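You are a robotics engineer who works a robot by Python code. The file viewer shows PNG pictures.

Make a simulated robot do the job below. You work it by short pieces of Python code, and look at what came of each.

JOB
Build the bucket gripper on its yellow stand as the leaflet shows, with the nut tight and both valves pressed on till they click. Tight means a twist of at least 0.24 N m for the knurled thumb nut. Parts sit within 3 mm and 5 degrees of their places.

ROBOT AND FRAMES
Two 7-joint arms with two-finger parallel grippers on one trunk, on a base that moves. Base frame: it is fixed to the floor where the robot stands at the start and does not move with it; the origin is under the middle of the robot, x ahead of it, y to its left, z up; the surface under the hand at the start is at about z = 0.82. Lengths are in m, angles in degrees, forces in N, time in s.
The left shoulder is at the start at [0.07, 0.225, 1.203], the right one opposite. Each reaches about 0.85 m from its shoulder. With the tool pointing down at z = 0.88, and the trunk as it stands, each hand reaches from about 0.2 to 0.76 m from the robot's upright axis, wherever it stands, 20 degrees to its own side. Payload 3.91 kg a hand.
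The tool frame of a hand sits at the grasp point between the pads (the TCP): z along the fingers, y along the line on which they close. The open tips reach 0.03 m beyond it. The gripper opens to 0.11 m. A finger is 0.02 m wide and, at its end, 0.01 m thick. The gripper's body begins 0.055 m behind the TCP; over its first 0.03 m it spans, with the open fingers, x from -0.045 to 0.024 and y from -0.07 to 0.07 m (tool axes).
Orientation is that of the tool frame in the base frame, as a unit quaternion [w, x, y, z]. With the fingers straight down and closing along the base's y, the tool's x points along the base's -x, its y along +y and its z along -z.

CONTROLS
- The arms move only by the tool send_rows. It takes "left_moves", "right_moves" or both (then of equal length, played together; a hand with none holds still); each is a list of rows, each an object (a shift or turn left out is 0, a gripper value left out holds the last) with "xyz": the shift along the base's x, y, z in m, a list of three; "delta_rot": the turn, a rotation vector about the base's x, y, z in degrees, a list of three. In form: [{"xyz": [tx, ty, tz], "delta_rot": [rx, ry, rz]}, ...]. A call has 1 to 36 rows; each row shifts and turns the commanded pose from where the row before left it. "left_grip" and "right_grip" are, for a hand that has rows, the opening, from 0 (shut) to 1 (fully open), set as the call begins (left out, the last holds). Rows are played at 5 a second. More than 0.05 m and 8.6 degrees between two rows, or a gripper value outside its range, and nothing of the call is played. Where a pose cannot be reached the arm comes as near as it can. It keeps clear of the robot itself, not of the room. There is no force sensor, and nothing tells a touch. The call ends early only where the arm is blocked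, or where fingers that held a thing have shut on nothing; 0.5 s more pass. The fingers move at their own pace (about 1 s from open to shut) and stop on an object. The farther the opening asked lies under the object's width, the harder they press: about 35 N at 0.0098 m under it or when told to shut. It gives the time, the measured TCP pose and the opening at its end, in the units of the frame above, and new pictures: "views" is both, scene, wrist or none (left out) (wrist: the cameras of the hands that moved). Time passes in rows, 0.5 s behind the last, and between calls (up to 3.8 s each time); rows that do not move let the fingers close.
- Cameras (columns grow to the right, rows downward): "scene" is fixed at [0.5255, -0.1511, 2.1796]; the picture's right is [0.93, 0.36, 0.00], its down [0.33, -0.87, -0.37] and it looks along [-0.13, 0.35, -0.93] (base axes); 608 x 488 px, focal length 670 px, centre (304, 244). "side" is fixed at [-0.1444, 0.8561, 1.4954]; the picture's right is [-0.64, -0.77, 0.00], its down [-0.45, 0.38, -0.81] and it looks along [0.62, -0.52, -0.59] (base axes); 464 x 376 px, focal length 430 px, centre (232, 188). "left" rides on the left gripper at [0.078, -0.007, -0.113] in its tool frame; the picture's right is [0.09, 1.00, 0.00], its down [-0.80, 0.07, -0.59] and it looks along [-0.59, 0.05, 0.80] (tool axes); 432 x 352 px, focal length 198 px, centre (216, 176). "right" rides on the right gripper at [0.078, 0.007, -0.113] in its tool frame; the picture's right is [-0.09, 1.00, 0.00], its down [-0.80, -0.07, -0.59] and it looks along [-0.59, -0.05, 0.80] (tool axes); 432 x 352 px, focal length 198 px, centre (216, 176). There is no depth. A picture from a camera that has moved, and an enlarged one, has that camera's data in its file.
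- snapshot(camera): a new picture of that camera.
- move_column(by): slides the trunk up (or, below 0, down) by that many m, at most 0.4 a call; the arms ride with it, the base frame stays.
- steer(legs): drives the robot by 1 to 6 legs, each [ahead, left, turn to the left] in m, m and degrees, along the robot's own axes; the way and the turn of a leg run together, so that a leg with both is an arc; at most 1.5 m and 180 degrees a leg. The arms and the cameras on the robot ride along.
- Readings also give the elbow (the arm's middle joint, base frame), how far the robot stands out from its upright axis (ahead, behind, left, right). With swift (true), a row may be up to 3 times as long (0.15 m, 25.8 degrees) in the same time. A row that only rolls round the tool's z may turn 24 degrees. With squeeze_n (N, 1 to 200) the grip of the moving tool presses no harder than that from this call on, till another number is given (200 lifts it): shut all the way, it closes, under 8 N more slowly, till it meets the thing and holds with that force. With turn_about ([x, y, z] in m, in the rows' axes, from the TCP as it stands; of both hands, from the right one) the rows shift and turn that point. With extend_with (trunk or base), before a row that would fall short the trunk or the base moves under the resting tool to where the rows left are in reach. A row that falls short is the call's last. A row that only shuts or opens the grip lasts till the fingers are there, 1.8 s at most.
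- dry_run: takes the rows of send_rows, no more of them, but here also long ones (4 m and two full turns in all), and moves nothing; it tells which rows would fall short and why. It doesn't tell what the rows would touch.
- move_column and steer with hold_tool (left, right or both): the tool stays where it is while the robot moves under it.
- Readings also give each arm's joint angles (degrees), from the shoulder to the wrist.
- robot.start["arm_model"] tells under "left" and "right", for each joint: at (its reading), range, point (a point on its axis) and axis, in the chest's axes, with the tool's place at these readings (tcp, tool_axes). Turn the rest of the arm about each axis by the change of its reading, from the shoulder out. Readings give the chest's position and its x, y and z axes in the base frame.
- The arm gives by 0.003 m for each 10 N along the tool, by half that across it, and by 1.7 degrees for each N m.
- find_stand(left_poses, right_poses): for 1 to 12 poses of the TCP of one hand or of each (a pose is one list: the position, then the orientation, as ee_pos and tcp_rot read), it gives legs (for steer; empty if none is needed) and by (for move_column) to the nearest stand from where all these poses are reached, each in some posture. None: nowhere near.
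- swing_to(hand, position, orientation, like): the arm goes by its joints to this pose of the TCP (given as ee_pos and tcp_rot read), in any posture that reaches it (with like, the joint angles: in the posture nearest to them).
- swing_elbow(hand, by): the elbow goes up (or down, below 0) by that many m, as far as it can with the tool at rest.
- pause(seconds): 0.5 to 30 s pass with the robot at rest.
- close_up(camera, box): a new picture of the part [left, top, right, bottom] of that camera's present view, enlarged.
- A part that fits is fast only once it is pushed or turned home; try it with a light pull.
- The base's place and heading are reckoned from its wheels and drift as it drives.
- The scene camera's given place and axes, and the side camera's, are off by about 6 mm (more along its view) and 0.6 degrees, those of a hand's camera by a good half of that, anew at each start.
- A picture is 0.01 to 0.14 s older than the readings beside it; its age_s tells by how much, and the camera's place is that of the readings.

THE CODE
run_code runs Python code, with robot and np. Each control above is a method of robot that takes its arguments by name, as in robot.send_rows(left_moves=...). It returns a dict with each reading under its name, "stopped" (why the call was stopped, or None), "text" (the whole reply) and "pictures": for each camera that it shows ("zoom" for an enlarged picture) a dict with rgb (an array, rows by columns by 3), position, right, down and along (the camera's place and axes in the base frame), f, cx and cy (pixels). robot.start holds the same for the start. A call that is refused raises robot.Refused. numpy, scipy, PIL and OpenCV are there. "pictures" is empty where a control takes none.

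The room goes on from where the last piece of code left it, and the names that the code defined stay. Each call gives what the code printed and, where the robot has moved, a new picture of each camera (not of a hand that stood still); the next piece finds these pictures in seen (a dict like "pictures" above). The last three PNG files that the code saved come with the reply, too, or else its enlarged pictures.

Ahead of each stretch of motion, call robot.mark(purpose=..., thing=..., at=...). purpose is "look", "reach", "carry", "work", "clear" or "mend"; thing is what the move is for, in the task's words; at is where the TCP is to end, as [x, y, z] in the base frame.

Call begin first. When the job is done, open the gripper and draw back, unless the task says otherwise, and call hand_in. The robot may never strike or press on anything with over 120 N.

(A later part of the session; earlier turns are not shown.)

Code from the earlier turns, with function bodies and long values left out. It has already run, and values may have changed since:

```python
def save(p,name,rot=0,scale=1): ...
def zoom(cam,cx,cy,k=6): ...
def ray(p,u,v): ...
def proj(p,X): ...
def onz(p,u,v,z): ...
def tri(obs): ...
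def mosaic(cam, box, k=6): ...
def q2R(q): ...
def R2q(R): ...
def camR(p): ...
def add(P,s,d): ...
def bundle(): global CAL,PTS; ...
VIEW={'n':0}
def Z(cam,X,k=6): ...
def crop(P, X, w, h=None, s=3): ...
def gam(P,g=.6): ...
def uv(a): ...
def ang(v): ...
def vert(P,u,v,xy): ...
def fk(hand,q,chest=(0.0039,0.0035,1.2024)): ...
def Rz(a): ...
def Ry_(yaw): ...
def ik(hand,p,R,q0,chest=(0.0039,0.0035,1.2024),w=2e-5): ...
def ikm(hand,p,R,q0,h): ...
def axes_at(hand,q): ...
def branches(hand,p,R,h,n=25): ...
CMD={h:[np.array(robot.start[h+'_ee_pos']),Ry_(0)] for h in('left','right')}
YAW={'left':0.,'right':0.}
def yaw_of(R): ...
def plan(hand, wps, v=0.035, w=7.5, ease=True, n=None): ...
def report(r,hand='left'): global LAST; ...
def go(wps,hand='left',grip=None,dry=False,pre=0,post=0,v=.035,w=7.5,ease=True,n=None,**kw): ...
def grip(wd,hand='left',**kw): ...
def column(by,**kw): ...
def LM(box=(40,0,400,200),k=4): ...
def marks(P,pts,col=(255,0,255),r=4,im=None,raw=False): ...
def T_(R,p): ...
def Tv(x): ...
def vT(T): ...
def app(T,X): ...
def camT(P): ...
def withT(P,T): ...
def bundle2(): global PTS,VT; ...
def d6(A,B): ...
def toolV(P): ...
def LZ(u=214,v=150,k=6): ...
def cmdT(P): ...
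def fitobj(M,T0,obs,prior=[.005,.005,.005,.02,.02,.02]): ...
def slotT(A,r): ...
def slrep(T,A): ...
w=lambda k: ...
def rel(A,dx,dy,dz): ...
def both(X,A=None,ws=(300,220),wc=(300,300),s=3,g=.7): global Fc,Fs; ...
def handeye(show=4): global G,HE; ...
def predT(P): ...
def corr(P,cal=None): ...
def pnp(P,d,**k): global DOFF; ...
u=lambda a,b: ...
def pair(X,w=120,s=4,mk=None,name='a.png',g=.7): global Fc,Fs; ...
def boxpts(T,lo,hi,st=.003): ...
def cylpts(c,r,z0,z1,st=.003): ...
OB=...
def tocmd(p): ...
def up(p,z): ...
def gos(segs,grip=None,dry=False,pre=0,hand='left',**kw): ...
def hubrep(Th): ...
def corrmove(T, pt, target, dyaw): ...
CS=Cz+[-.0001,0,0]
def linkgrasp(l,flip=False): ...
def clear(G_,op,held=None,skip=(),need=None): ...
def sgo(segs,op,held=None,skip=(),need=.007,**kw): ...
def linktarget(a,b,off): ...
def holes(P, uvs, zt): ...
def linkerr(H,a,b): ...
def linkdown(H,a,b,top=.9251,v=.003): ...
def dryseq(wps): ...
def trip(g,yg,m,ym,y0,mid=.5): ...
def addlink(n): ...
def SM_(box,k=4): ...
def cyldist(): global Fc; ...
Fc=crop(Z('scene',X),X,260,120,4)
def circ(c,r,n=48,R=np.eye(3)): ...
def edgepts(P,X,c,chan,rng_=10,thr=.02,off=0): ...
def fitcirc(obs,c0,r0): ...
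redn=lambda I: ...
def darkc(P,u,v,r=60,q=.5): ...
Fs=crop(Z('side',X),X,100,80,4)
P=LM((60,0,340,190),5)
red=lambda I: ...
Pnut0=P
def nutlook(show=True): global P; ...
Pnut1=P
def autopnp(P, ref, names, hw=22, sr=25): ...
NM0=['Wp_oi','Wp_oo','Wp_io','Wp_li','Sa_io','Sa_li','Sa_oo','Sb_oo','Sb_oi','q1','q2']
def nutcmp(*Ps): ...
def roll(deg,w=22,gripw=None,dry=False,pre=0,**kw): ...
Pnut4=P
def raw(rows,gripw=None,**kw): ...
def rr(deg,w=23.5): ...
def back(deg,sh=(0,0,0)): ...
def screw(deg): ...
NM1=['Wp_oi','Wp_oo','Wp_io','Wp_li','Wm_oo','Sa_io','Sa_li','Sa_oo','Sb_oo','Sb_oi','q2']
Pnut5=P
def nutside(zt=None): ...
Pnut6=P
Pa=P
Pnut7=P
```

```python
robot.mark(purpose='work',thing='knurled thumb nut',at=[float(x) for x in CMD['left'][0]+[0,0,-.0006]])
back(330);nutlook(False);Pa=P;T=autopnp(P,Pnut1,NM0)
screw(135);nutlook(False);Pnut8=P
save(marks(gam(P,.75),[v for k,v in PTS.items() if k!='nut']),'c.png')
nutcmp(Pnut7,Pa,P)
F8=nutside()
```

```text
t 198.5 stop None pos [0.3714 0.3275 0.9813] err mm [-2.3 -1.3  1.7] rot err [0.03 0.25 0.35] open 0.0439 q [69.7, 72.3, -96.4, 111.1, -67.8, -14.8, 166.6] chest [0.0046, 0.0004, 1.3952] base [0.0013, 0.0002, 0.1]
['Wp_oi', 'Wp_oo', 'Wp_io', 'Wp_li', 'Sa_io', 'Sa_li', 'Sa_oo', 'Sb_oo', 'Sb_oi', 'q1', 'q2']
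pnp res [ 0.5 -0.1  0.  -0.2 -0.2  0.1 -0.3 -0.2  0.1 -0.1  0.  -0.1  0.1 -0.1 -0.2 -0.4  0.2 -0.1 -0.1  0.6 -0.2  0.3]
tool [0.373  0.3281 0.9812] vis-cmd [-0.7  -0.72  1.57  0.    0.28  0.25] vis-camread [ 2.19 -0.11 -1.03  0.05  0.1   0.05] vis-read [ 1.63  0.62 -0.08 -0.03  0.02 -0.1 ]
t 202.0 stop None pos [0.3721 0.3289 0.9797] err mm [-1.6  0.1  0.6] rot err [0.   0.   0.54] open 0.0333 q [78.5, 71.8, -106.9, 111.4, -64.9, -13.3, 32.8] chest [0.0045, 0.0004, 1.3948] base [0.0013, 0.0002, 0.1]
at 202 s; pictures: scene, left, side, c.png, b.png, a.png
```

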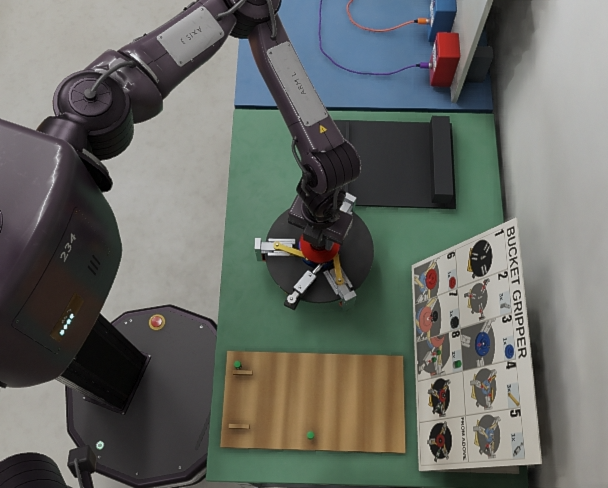

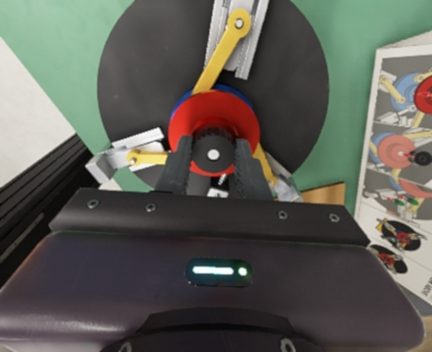

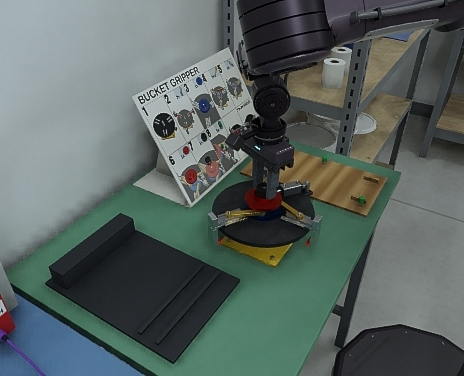

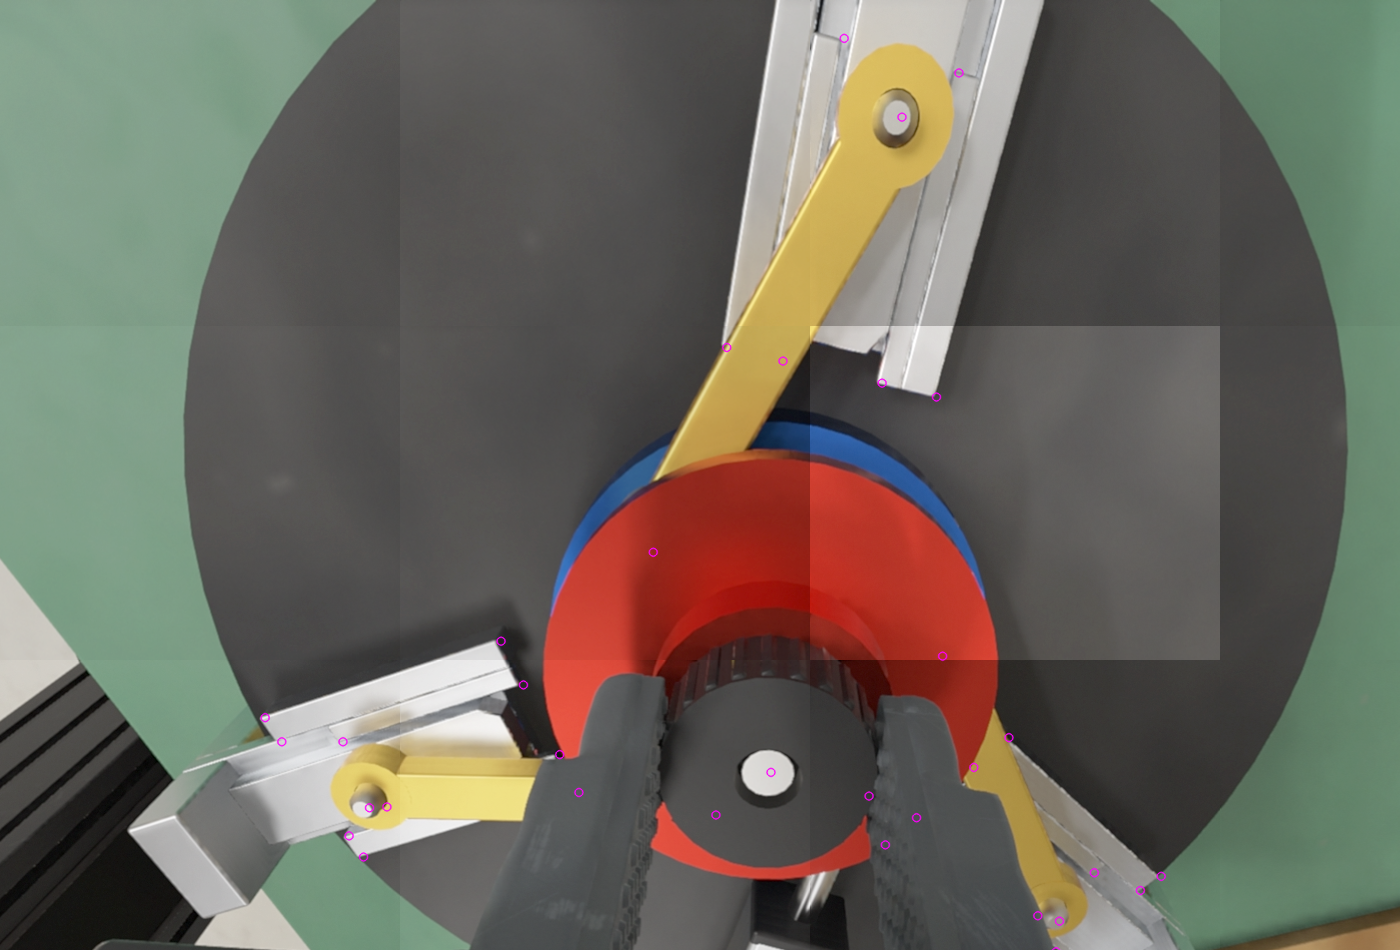

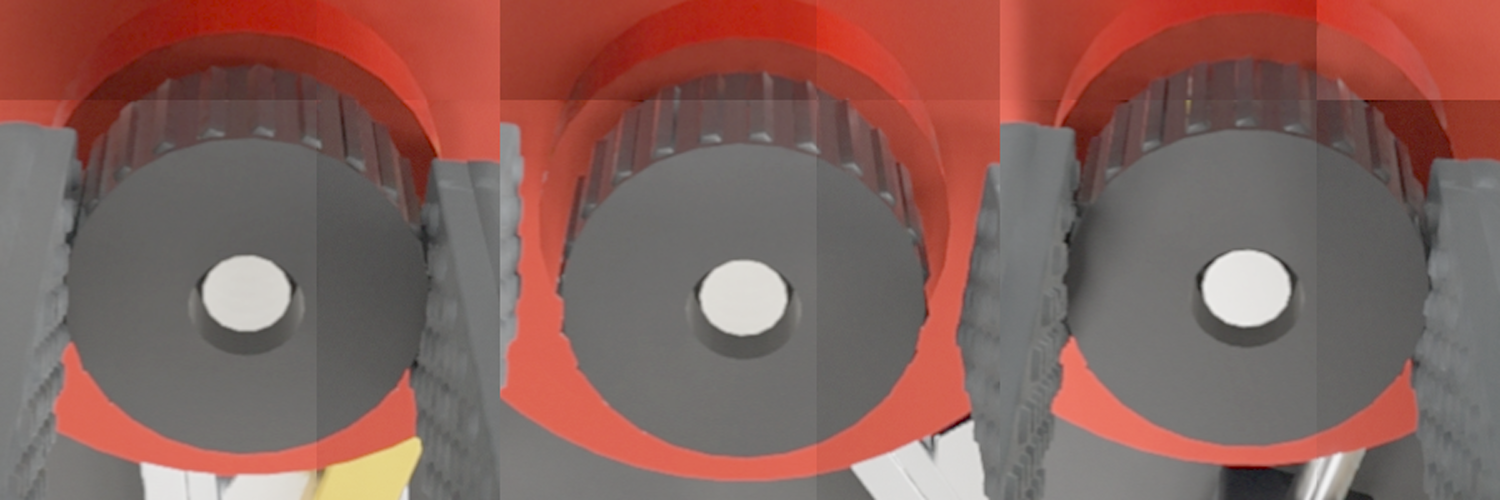

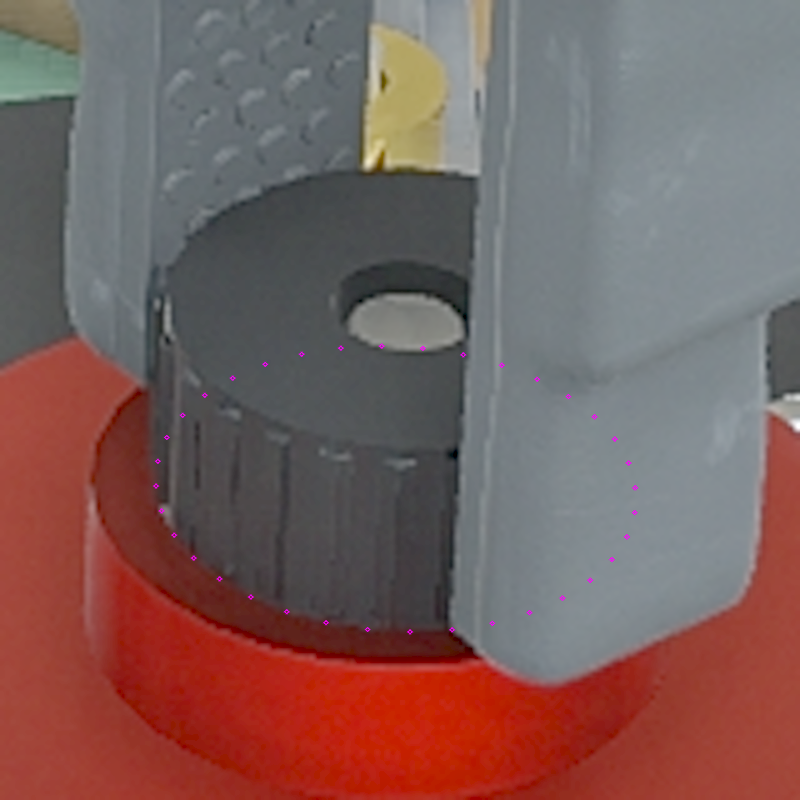

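```python
T=pnp(P,{'Nb_io':(936,397),'Nb_li':(879.5,383),'Na_io':(723.5,346),'Wp_io':(498,641.5),'Wp_li':(519.5,685),'Wp_oo':(261.5,717.5),'Wm_oo':(361,858),'Sb_oo':(1159,877),'Na_lo':(841,39)})
r=raw([{'xyz':[0,0,0]},{'delta_rot':[0,0,-3.5]},{'delta_rot':[0,0,-3.5]},{'delta_rot':[0,0,-3]}],0,squeeze_n=30)
NM2=['Nb_io','Nb_li','Wp_io','Wp_li','Wp_oo','Wm_oo','Sb_oo','pN']
nutlook(False);T=autopnp(P,Pnut8,NM2);Pnut9=P
nutcmp(Pnut8,P)
F9=nutside();save(np.hstack([gam(F8,.5)['rgb'],gam(F9,.5)['rgb']]),'a.png')
```

```text
pnp res [-2.1  0.1 -0.   0.1  0.4  1.3  0.1 -0.2  1.   0.2  0.2  0.4 -0.5 -0.6  0.1  0.   0.3 -1.2]
tool [0.3737 0.3284 0.9803] vis-cmd [-0.05 -0.41  1.26  0.04  0.04  0.45] vis-camread [ 1.03  0.79  0.2   0.03 -0.02 -0.04] vis-read [ 1.59 -0.47  0.65  0.04  0.04 -0.09]
t 203.1 stop None pos [0.3722 0.3293 0.9798] err mm [-1.5  0.5  0.7] rot err [-0.07  0.09  0.62] open 0.0336 q [78.6, 71.7, -107.0, 111.3, -65.0, -13.1, 22.9] chest [0.0046, 0.0004, 1.3948] base [0.0013, 0.0002, 0.1]
['Nb_io', 'Nb_li', 'Wp_io', 'Wp_li', 'Wp_oo', 'Sb_oo']
pnp res [-0.2 -0.2 -0.2 -0.2  0.4  0.2  0.7  0.2 -0.4  0.5 -0.2 -0.4]
tool [0.3737 0.3288 0.9804] vis-cmd [-0.04 -0.07  1.3  -0.05  0.19  0.75] vis-camread [ 1.94  0.66 -0.3   0.08 -0.07  0.19] vis-read [ 1.5  -0.53  0.59  0.02  0.1   0.13]
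at 203 s; pictures: scene, left, side, b.png, a.png
```

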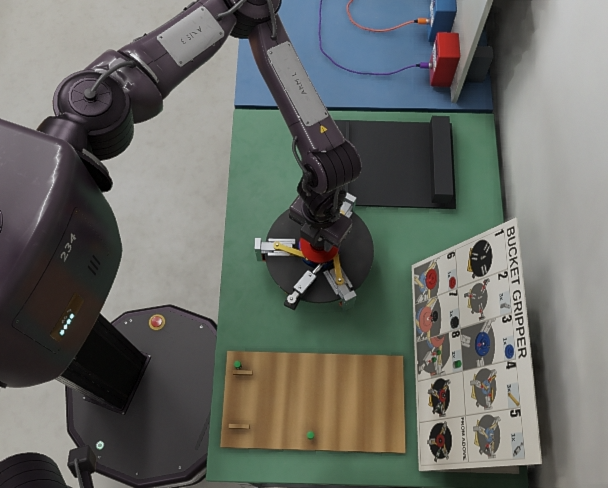

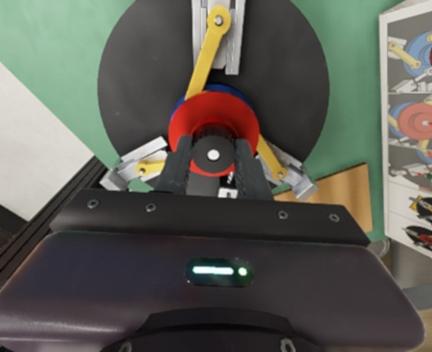

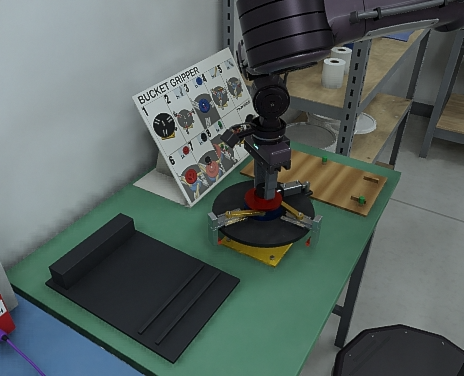

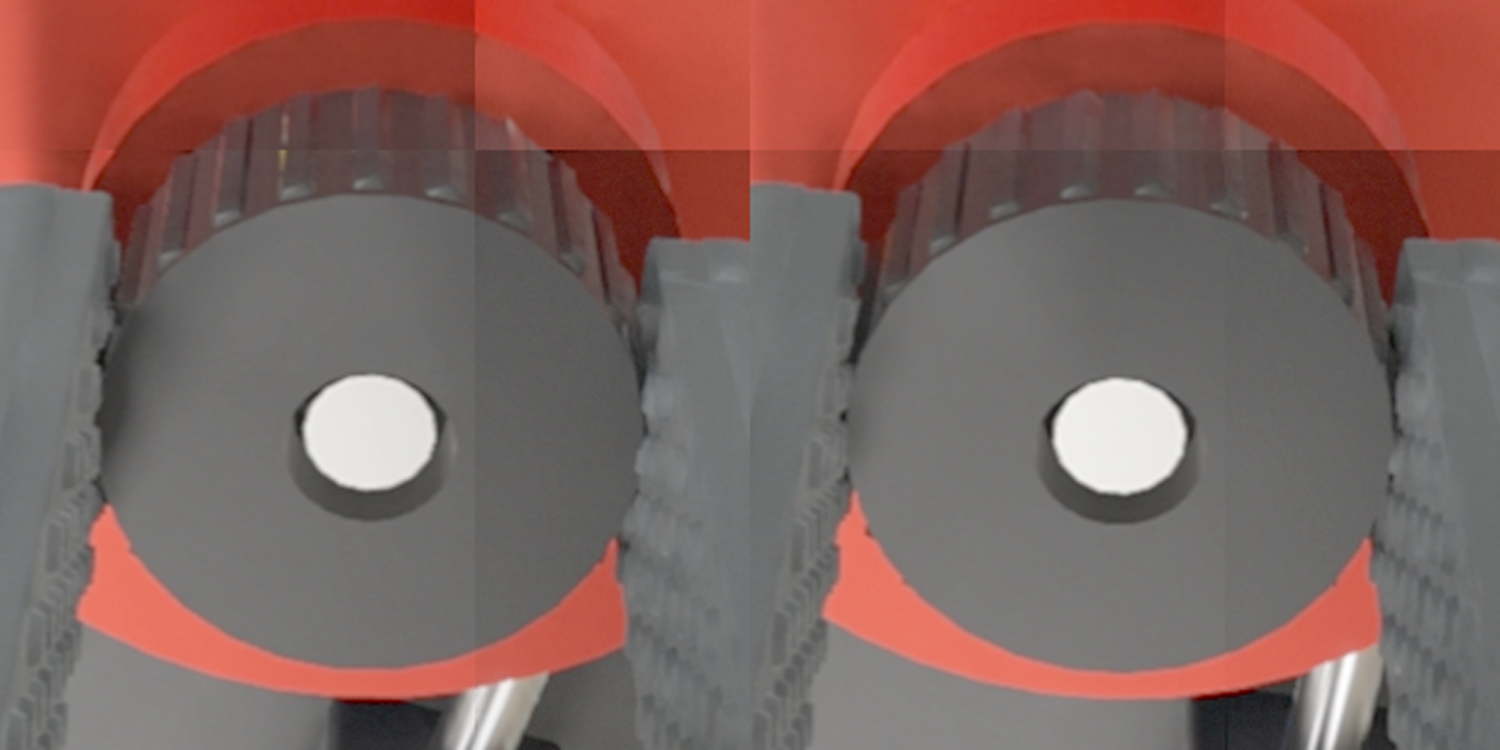

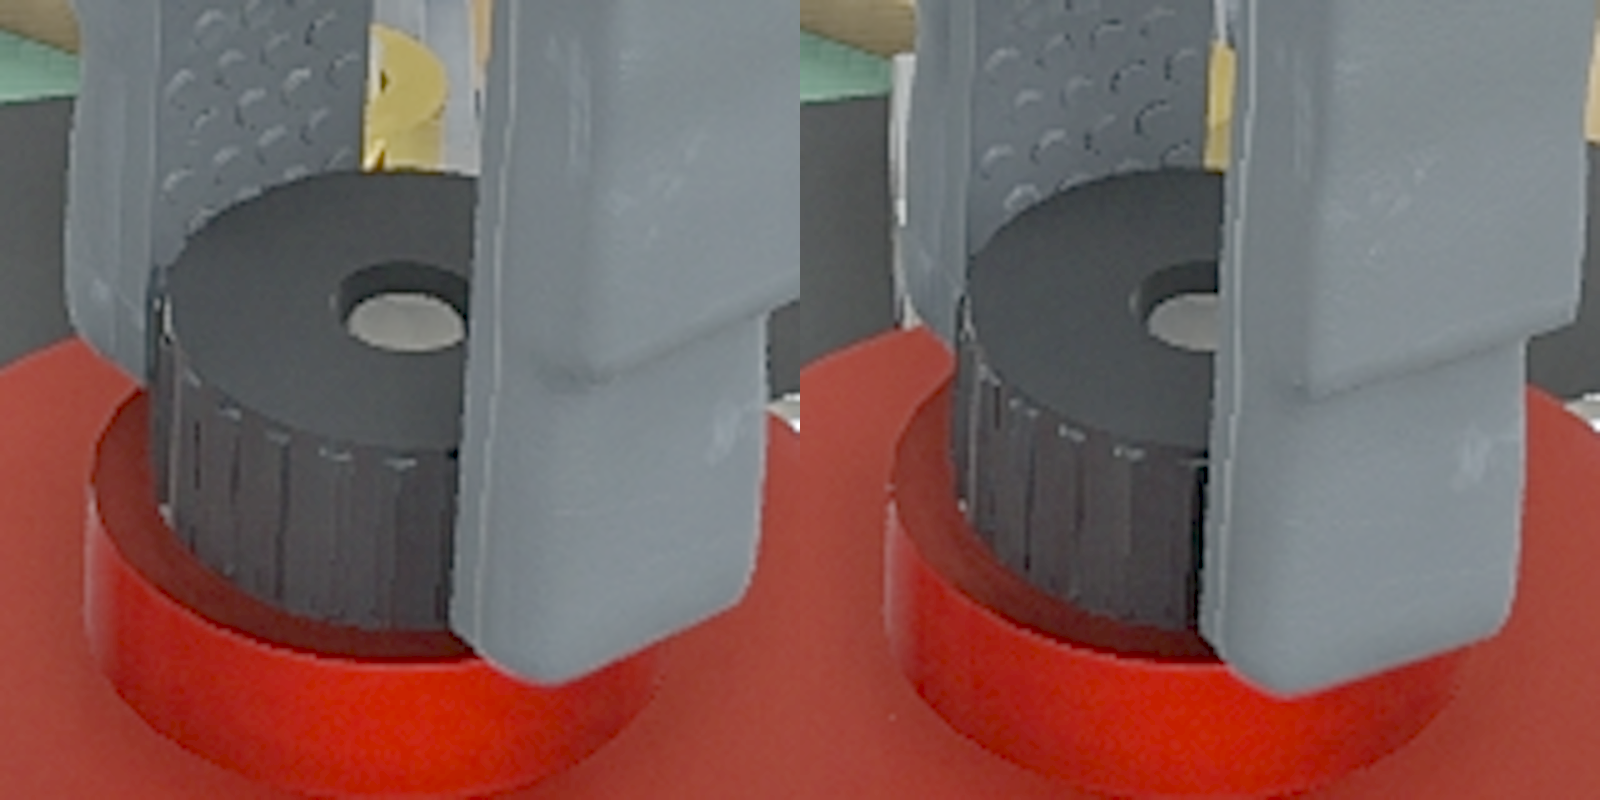

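```python
robot.mark(purpose='clear',thing='knurled thumb nut',at=[float(x) for x in CMD['left'][0]])
r=grip(.044)
nutlook(False);T=autopnp(P,Pnut9,NM2);Pnut10=P
nutcmp(Pnut9,P)
F10=nutside();save(np.hstack([gam(F9,.5)['rgb'],gam(F10,.5)['rgb']]),'c.png')
pair(PTS['v1'],140,5)
```

```text
t 203.8 stop None pos [0.3725 0.3292 0.9801] err mm [-1.2  0.4  1. ] rot err [-0.14  0.18  0.21] open 0.0439 q [78.7, 71.7, -107.0, 111.3, -65.0, -13.0, 22.4] chest [0.0048, 0.0003, 1.3948] base [0.0013, 0.0002, 0.1]
['Nb_io', 'Nb_li', 'Wp_io', 'Wp_li', 'Wp_oo', 'Sb_oo', 'pN']
pnp res [ 0.3  0.1  0.4  0.2 -0.3 -0.1  0.2 -0.2 -0.3 -0.2 -0.3 -0.  -0.   0.1]
tool [0.374  0.3287 0.9807] vis-cmd [ 0.27 -0.11  1.64 -0.09  0.19  0.11] vis-camread [ 1.27  0.82 -1.27  0.04 -0.11 -0.04] vis-read [ 1.51 -0.47  0.62  0.05  0.   -0.1 ]
at 204 s; pictures: scene, left, side, b.png, c.png, a.png
```

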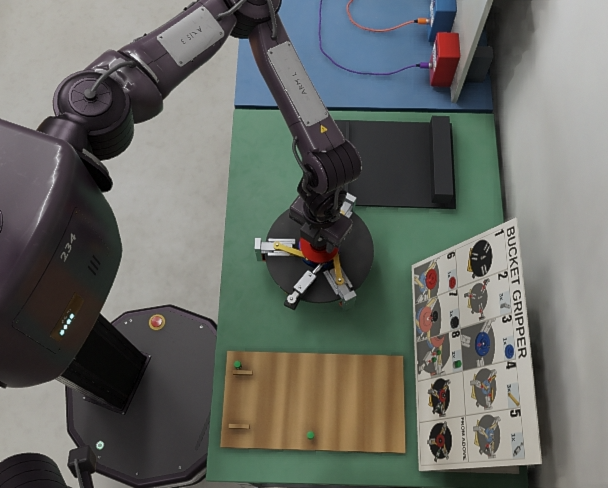

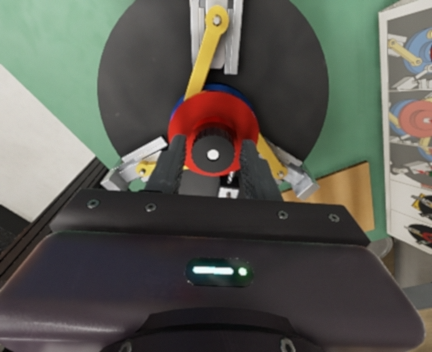

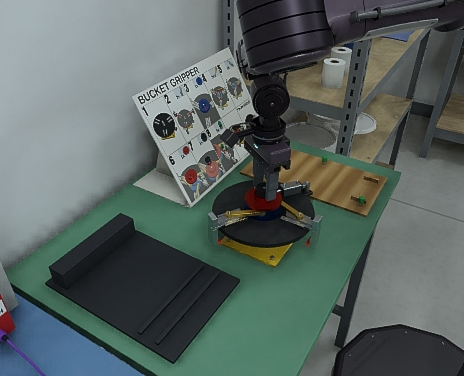

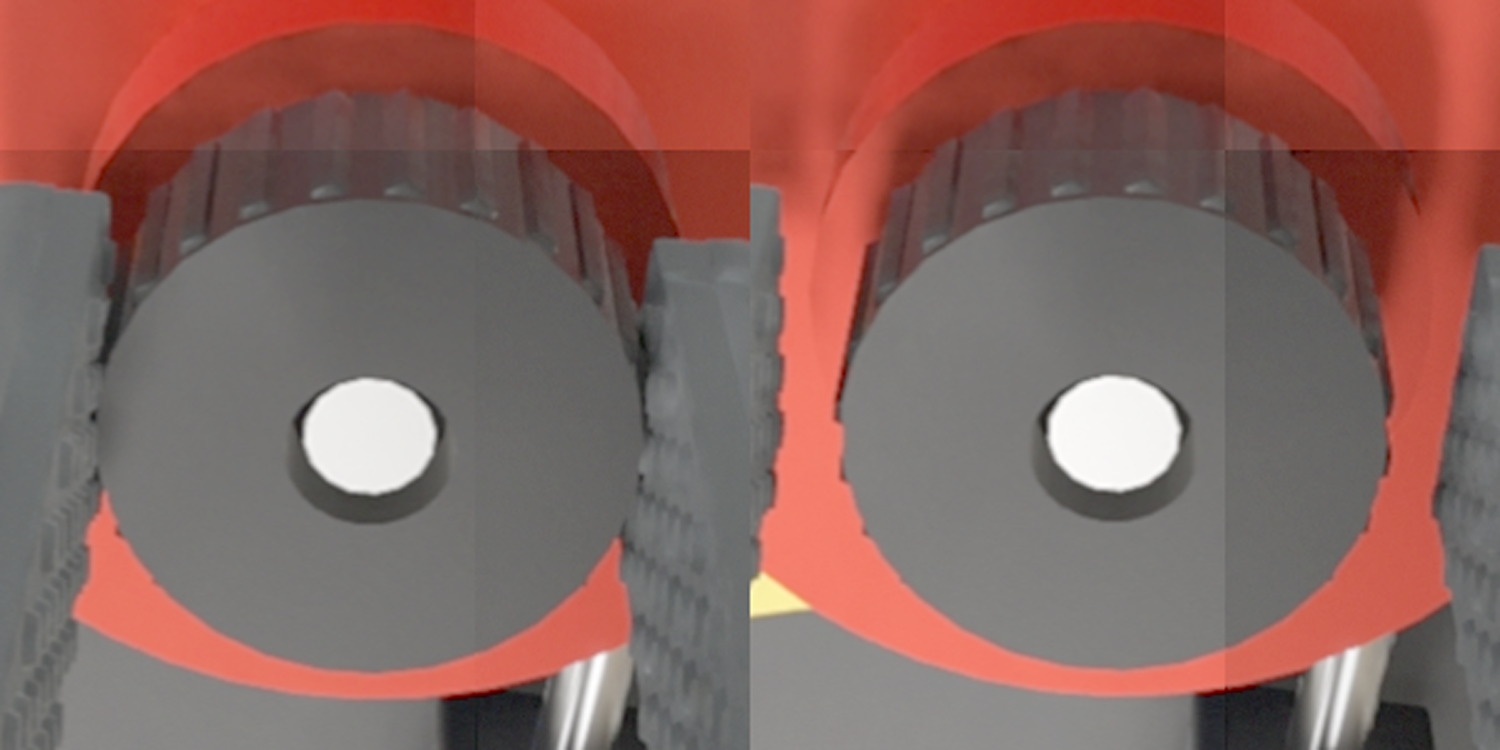

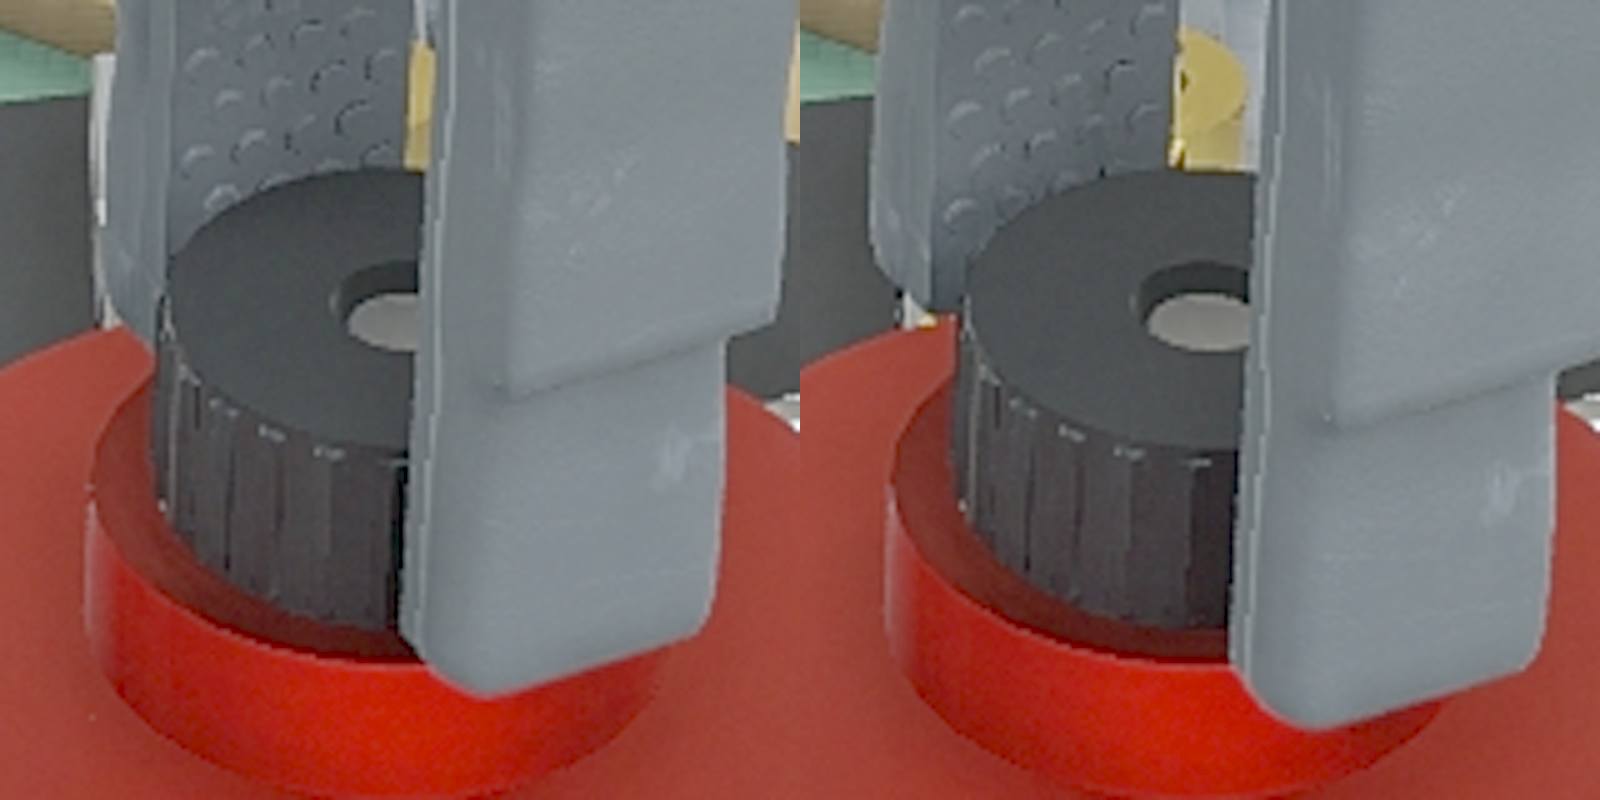

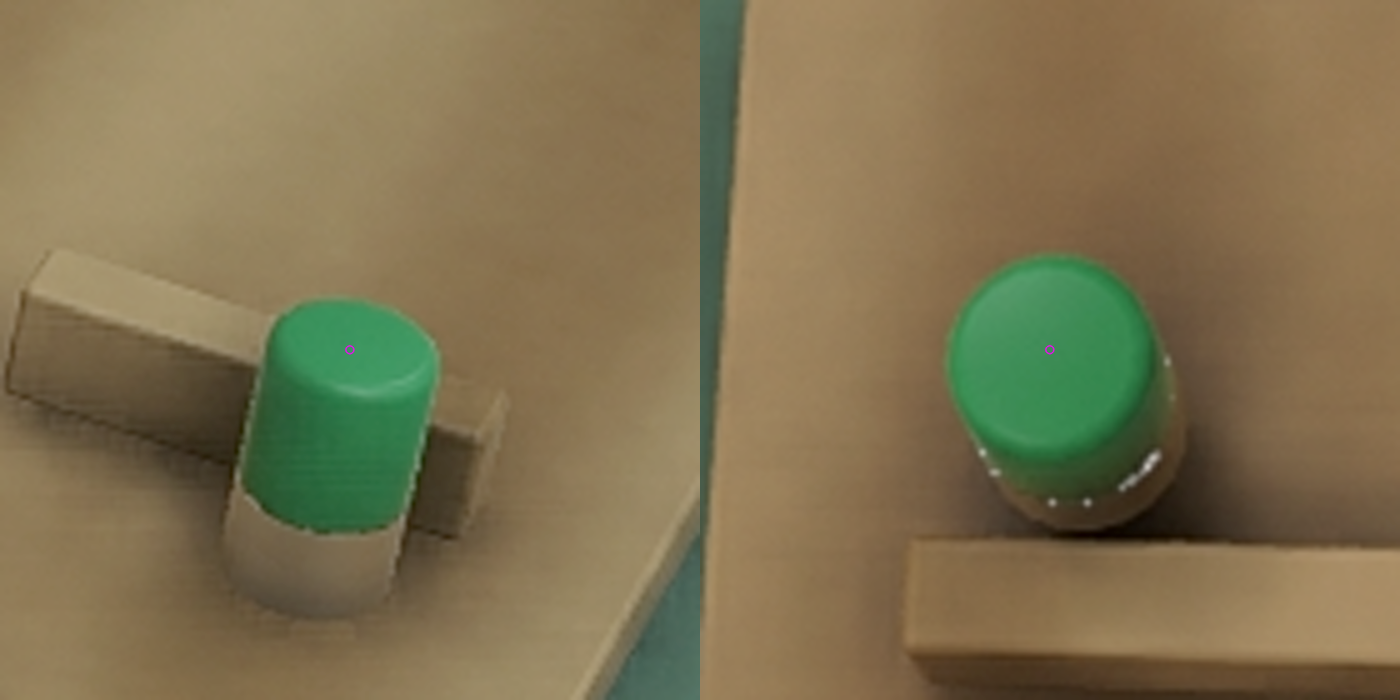

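```python
print({k:(np.round(np.min(v,0),3),np.round(np.max(v,0),3)) for k,v in OB.items()})
S=SM_((405,325,480,470),6);save(S,'c.png')
pair((PTS['q1']+PTS['q2'])/2,200,4,mk=[PTS['q1'],PTS['q2']],name='b.png')
pair(PTS['v2'],140,5)
```

```text
{'disc': (array([0.262, 0.218, 0.895]), array([0.485, 0.44 , 0.905])), 'stud': (array([0.364, 0.319, 0.905]), array([0.384, 0.339, 0.962])), 'tab': (array([0.344, 0.189, 0.895]), array([0.377, 0.221, 0.93 ])), 'slN': (array([0.366, 0.374, 0.861]), array([0.412, 0.457, 0.932])), 'slS': (array([0.399, 0.235, 0.861]), array([0.478, 0.31 , 0.932])), 'slW': (array([0.248, 0.276, 0.861]), array([0.333, 0.33 , 0.932])), 'hub': (array([0.333, 0.288, 0.905]), array([0.415, 0.37 , 0.93 ])), 'v1': (array([0.29 , 0.056, 0.828]), array([0.304, 0.07 , 0.852])), 'v2': (array([ 0.473, -0.022,  0.828]), array([ 0.487, -0.008,  0.852])), 'lS': (array([0.4  , 0.271, 0.917]), array([0.441, 0.337, 0.925])), 'block': (array([0.494, 0.541, 0.828]), array([0.601, 0.755, 0.874])), 'lN': (array([0.349, 0.35 , 0.917]), array([0.395, 0.414, 0.925])), 'lW': (array([0.294, 0.295, 0.917]), array([0.364, 0.308, 0.925])), 'cyl': (array([0.35 , 0.195, 0.91 ]), array([0.403, 0.315, 0.94 ])), 'cap': (array([0.334, 0.289, 0.93 ]), array([0.414, 0.369, 0.947])), 'strip': (array([0.291, 0.043, 0.828]), array([0.331, 0.063, 0.839]))}
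at 204 s; pictures: c.png, b.png, a.png
```

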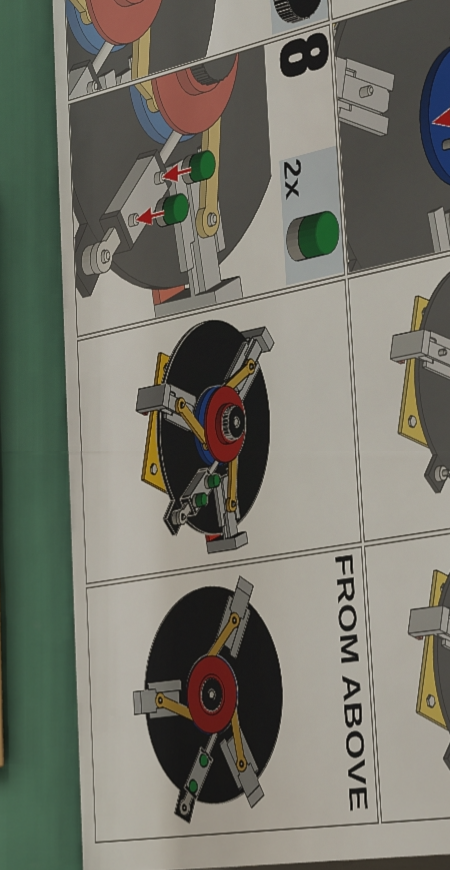

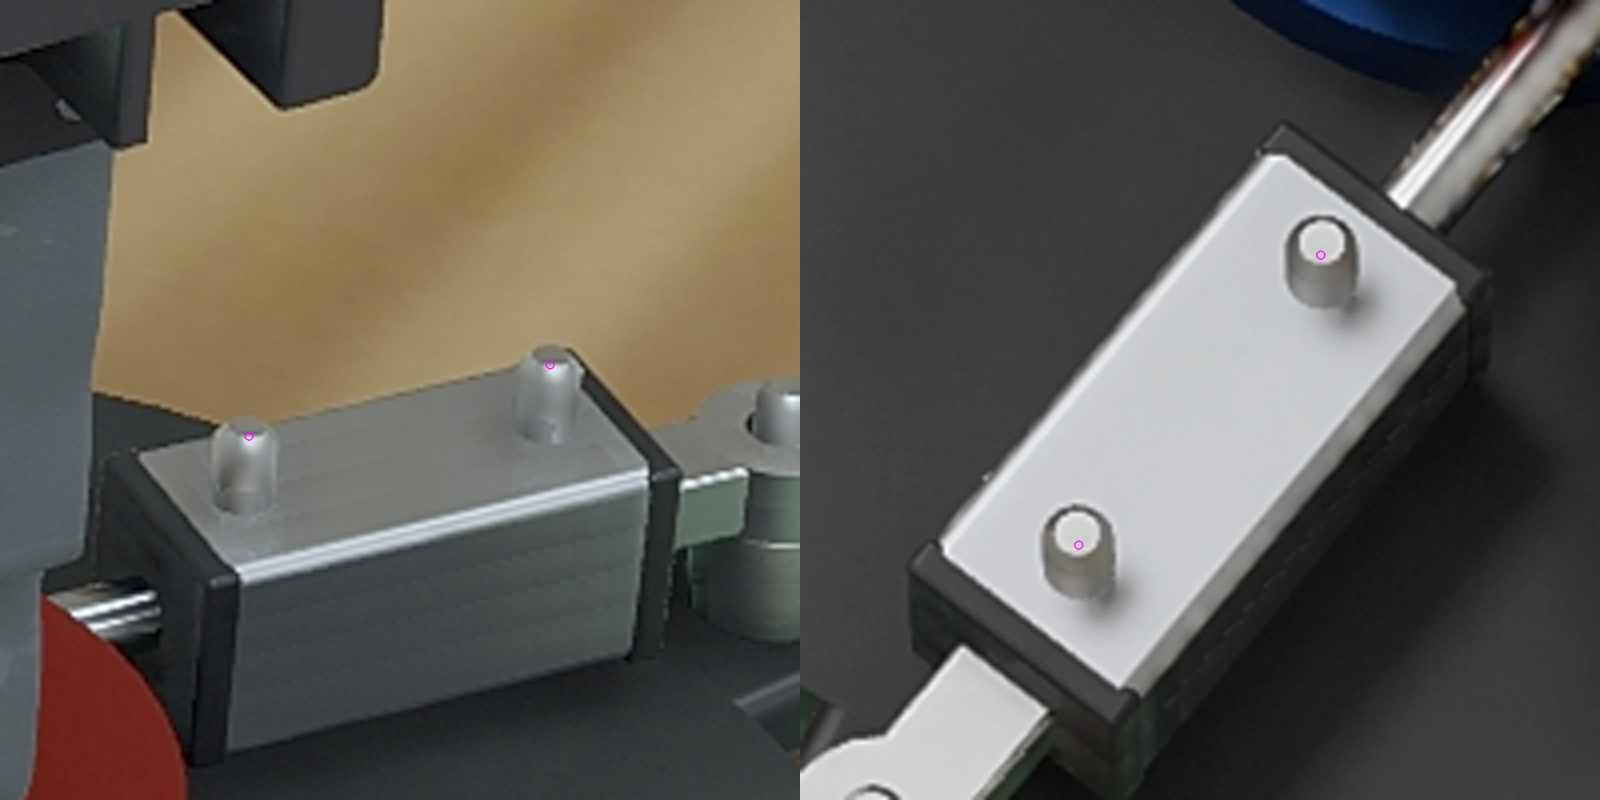

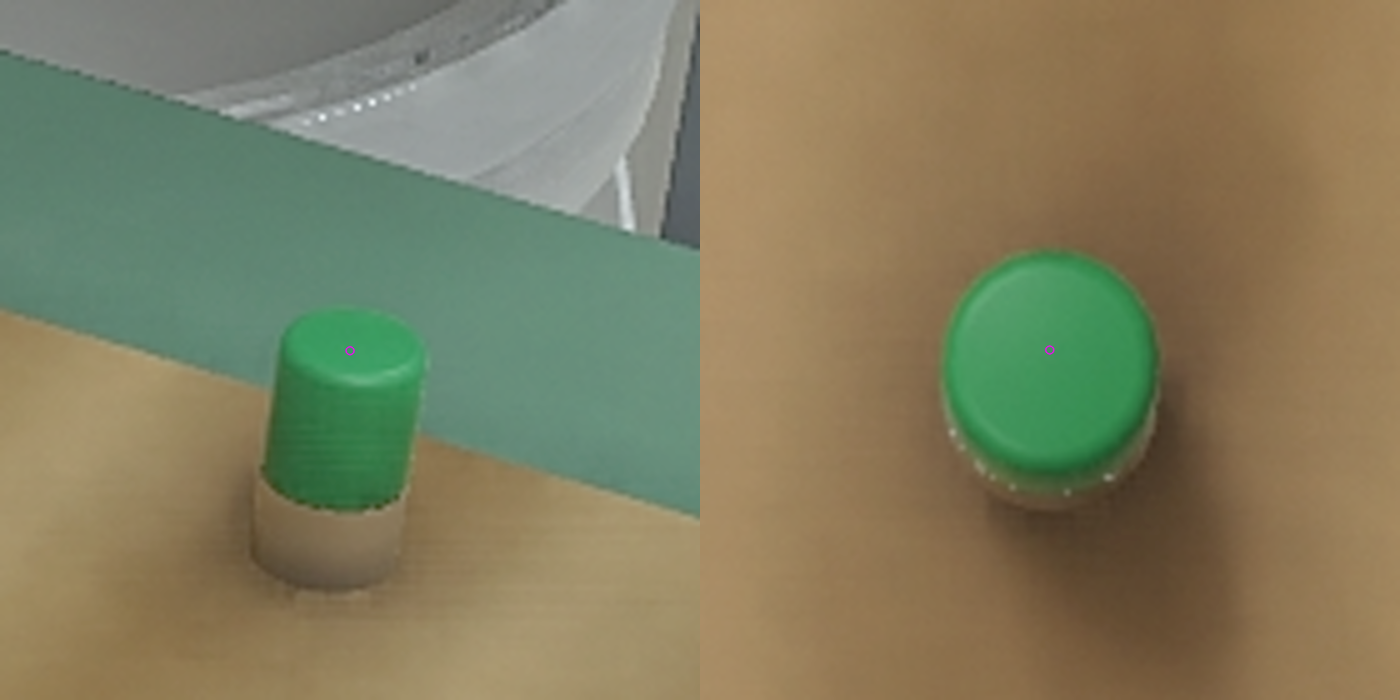

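```python
pair((PTS['q1']+PTS['q2'])/2,200,4,mk=[PTS['q1'],PTS['q2']],name='b.png')
a=tri([(corr(Fs),249.5,427),(corr(Fc),1321.5,241)]);b=tri([(corr(Fs),550.5,355.5),(corr(Fc),1078.5,532)]);print(a,b)
a2=tri([(corr(Fs),249.5,427),(corr(Fc),1321.5,241),(corr(Pnut4),606.5,280.5),(corr(Pnut0),441,419)]);b2=tri([(corr(Fs),550.5,355.5),(corr(Fc),1078.5,532),(corr(Pnut0),303,208.5)]);print(a2,b2)
print('port foot',vert(corr(Fs),243,516,a[0][:2]+uv(131)[:2]*.003),vert(corr(Fs),543,445,b[0][:2]+uv(131)[:2]*.003))
print('corner',tri([(corr(Fs),139,452),(corr(Fc),1454,285)]))
PTS['q2']=a2[0];PTS['q1']=b2[0];Fs_empty,Fc_empty=Fs,Fc
OB['nut']=cylpts(CS,.018,.947,.964)
c0=CMD['left'][0].copy();t=up(PTS['v1'],.893)
segs=[([(c0+[0,0,.022],-105),(c0+[-.008,-.04,.038],-105),([.315,.13,.985],-105),(tocmd(t)+[0,.003,.02],-105),(tocmd(t),-105)],.03)]
G_=gos(segs,dry=True);clear(G_,.044,None,(),.005);print(G_)
dryseq([(t,-105),(up(PTS['v1'],.87),-105),(up(PTS['q2'],1.0),-105),(up(PTS['q2'],.965),-105),(up(PTS['q2'],1.0),-105),(up(PTS['v2'],.9),-105),(up(PTS['v2'],.865),-105),(up(PTS['q1'],1.0),-105),(up(PTS['q1'],.965),-105)])
```

```text
(array([0.3786, 0.2605, 0.9395]), [np.float64(0.00013212124003039472), np.float64(0.00013212124003020415)]) (array([0.3687, 0.2304, 0.9395]), [np.float64(6.420799647359852e-05), np.float64(6.420799647339477e-05)])
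(array([0.3787, 0.2603, 0.9394]), [np.float64(7.995430308530367e-05), np.float64(0.0003165967634042695), np.float64(0.0002417131580647643), np.float64(0.00031338636866349277)]) (array([0.3687, 0.2303, 0.9395]), [np.float64(3.27344913656248e-05), np.float64(0.00015686299219719083), np.float64(0.0001852783781936145)])
port foot (0.9315, 0.0003) (0.9313, 0.0002)
corner (array([0.3893, 0.2632, 0.932 ]), [np.float64(2.5652446113279318e-05), np.float64(2.565244611341921e-05)])
DRY 14 every row is in reach
clear mm,row {'stud': (16.9, 1.2), 'hub': (21.1, 0.0), 'v1': (19.0, 14.8), 'lS': (25.7, 0.0), 'lN': (26.5, 0.0), 'cyl': (24.7, 0.0), 'cap': (3.4, 0.0), 'strip': (24.3, 14.8), 'nut': (3.7, 0.0)}
[[   0.3737    0.3288    0.9791 -105.    ]
 [   0.3737    0.3288    0.9934 -105.    ]
 [   0.3707    0.3128    1.0127 -105.    ]
 [   0.3649    0.2853    1.017  -105.    ]
 [   0.3571    0.2579    1.0148 -105.    ]
 [   0.3484    0.231     1.0109 -105.    ]
 [   0.3395    0.2043    1.006  -105.    ]
 [   0.3306    0.1778    1.0001 -105.    ]
 [   0.3218    0.1515    0.993  -105.    ]
 [   0.3138    0.126     0.983  -105.    ]
 [   0.3072    0.1039    0.9662 -105.    ]
 [   0.3017    0.0852    0.9454 -105.    ]
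 [   0.2974    0.0698    0.9218 -105.    ]
 [   0.2967    0.0639    0.9013 -105.    ]
 [   0.2967    0.0629    0.8914 -105.    ]]
at 204 s; pictures: scene, side, b.png
```

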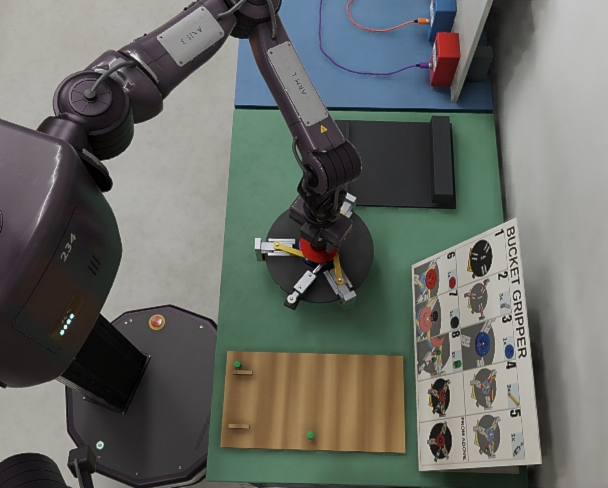

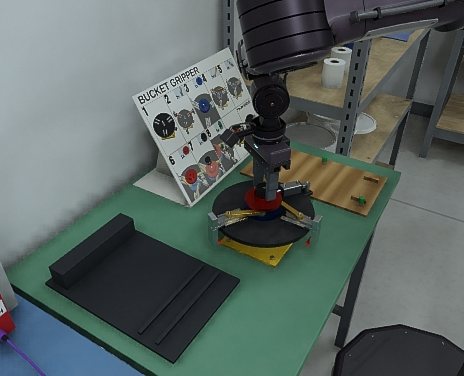

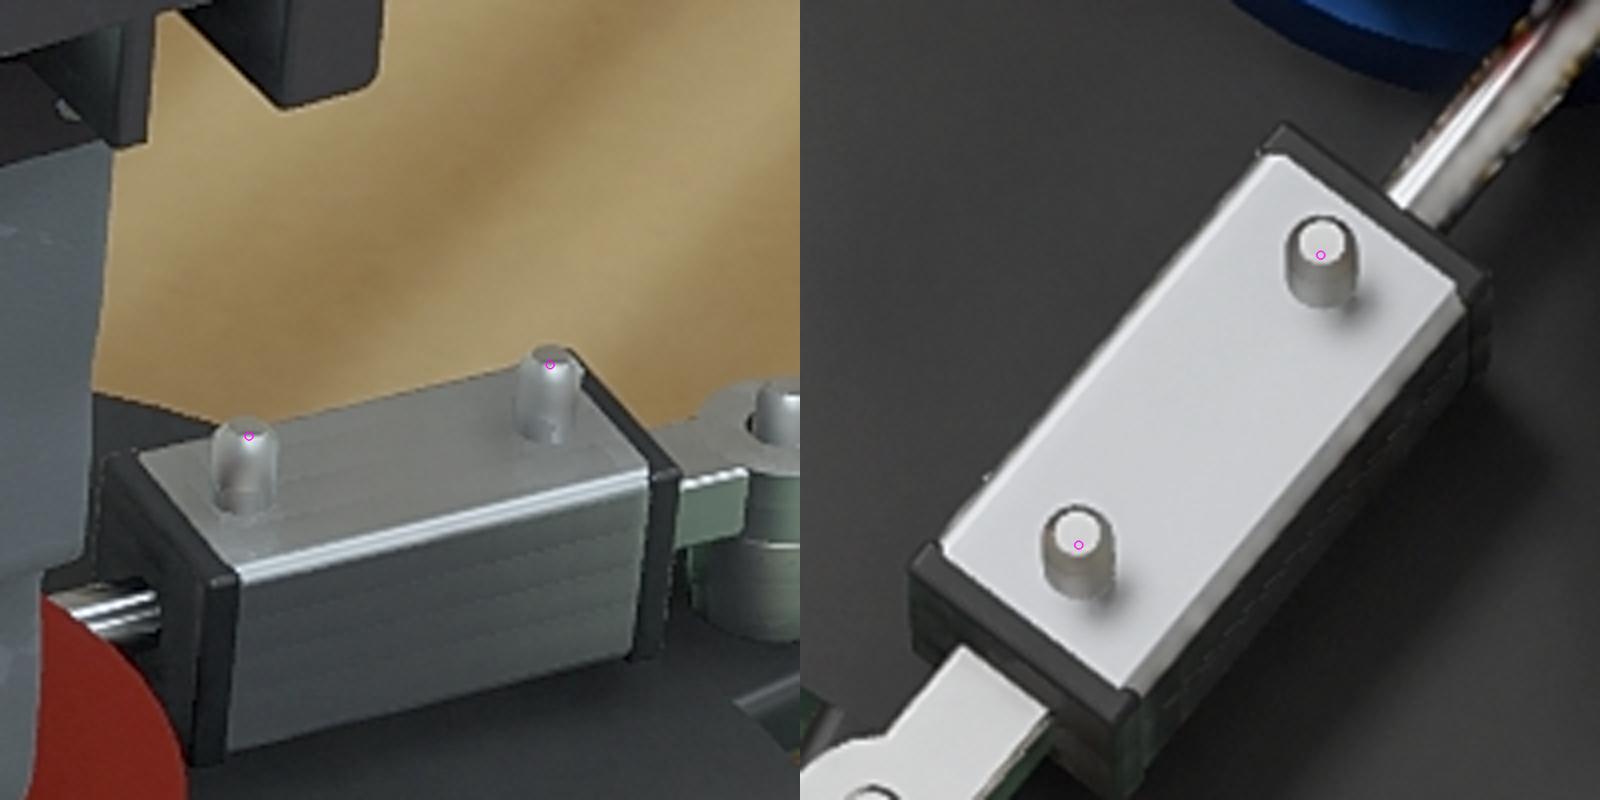

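```python
print(dryseq([(t,-105),(up(PTS['v1'],.87),-105),(up(PTS['q2'],1.0),-105),(up(PTS['q2'],.965),-105),(up(PTS['q2'],1.0),-105),(up(PTS['v2'],.9),-105),(up(PTS['v2'],.865),-105),(up(PTS['q1'],1.0),-105),(up(PTS['q1'],.965),-105)]))
robot.mark(purpose='reach',thing='first valve',at=[float(x) for x in up(PTS['v1'],.871)])
r=sgo(segs,.044,need=.005)
P=LM((60,0,400,200),4);save(marks(gam(P,.75),[v for k,v in PTS.items() if k!='nut']),'b.png')
pair(up(PTS['v1'],.86),200,4,mk=[PTS['v1']])
```

```text
every row is in reach
DRY 14 every row is in reach
clear mm,row {'stud': (16.9, 1.2), 'hub': (21.1, 0.0), 'v1': (19.0, 14.8), 'lS': (25.7, 0.0), 'lN': (26.5, 0.0), 'cyl': (24.7, 0.0), 'cap': (3.4, 0.0), 'strip': (24.3, 14.8), 'nut': (3.7, 0.0)}
t 207.7 stop None pos [0.2951 0.0622 0.8922] err mm [-1.6 -0.7  0.8] rot err [0.02 0.16 0.21] open 0.0439 q [65.6, 24.1, -112.7, 105.1, -63.1, -29.7, 63.5] chest [0.0046, -0.0014, 1.3936] base [0.0013, 0.0002, 0.1]
at 208 s; pictures: scene, left, side, b.png, a.png
```

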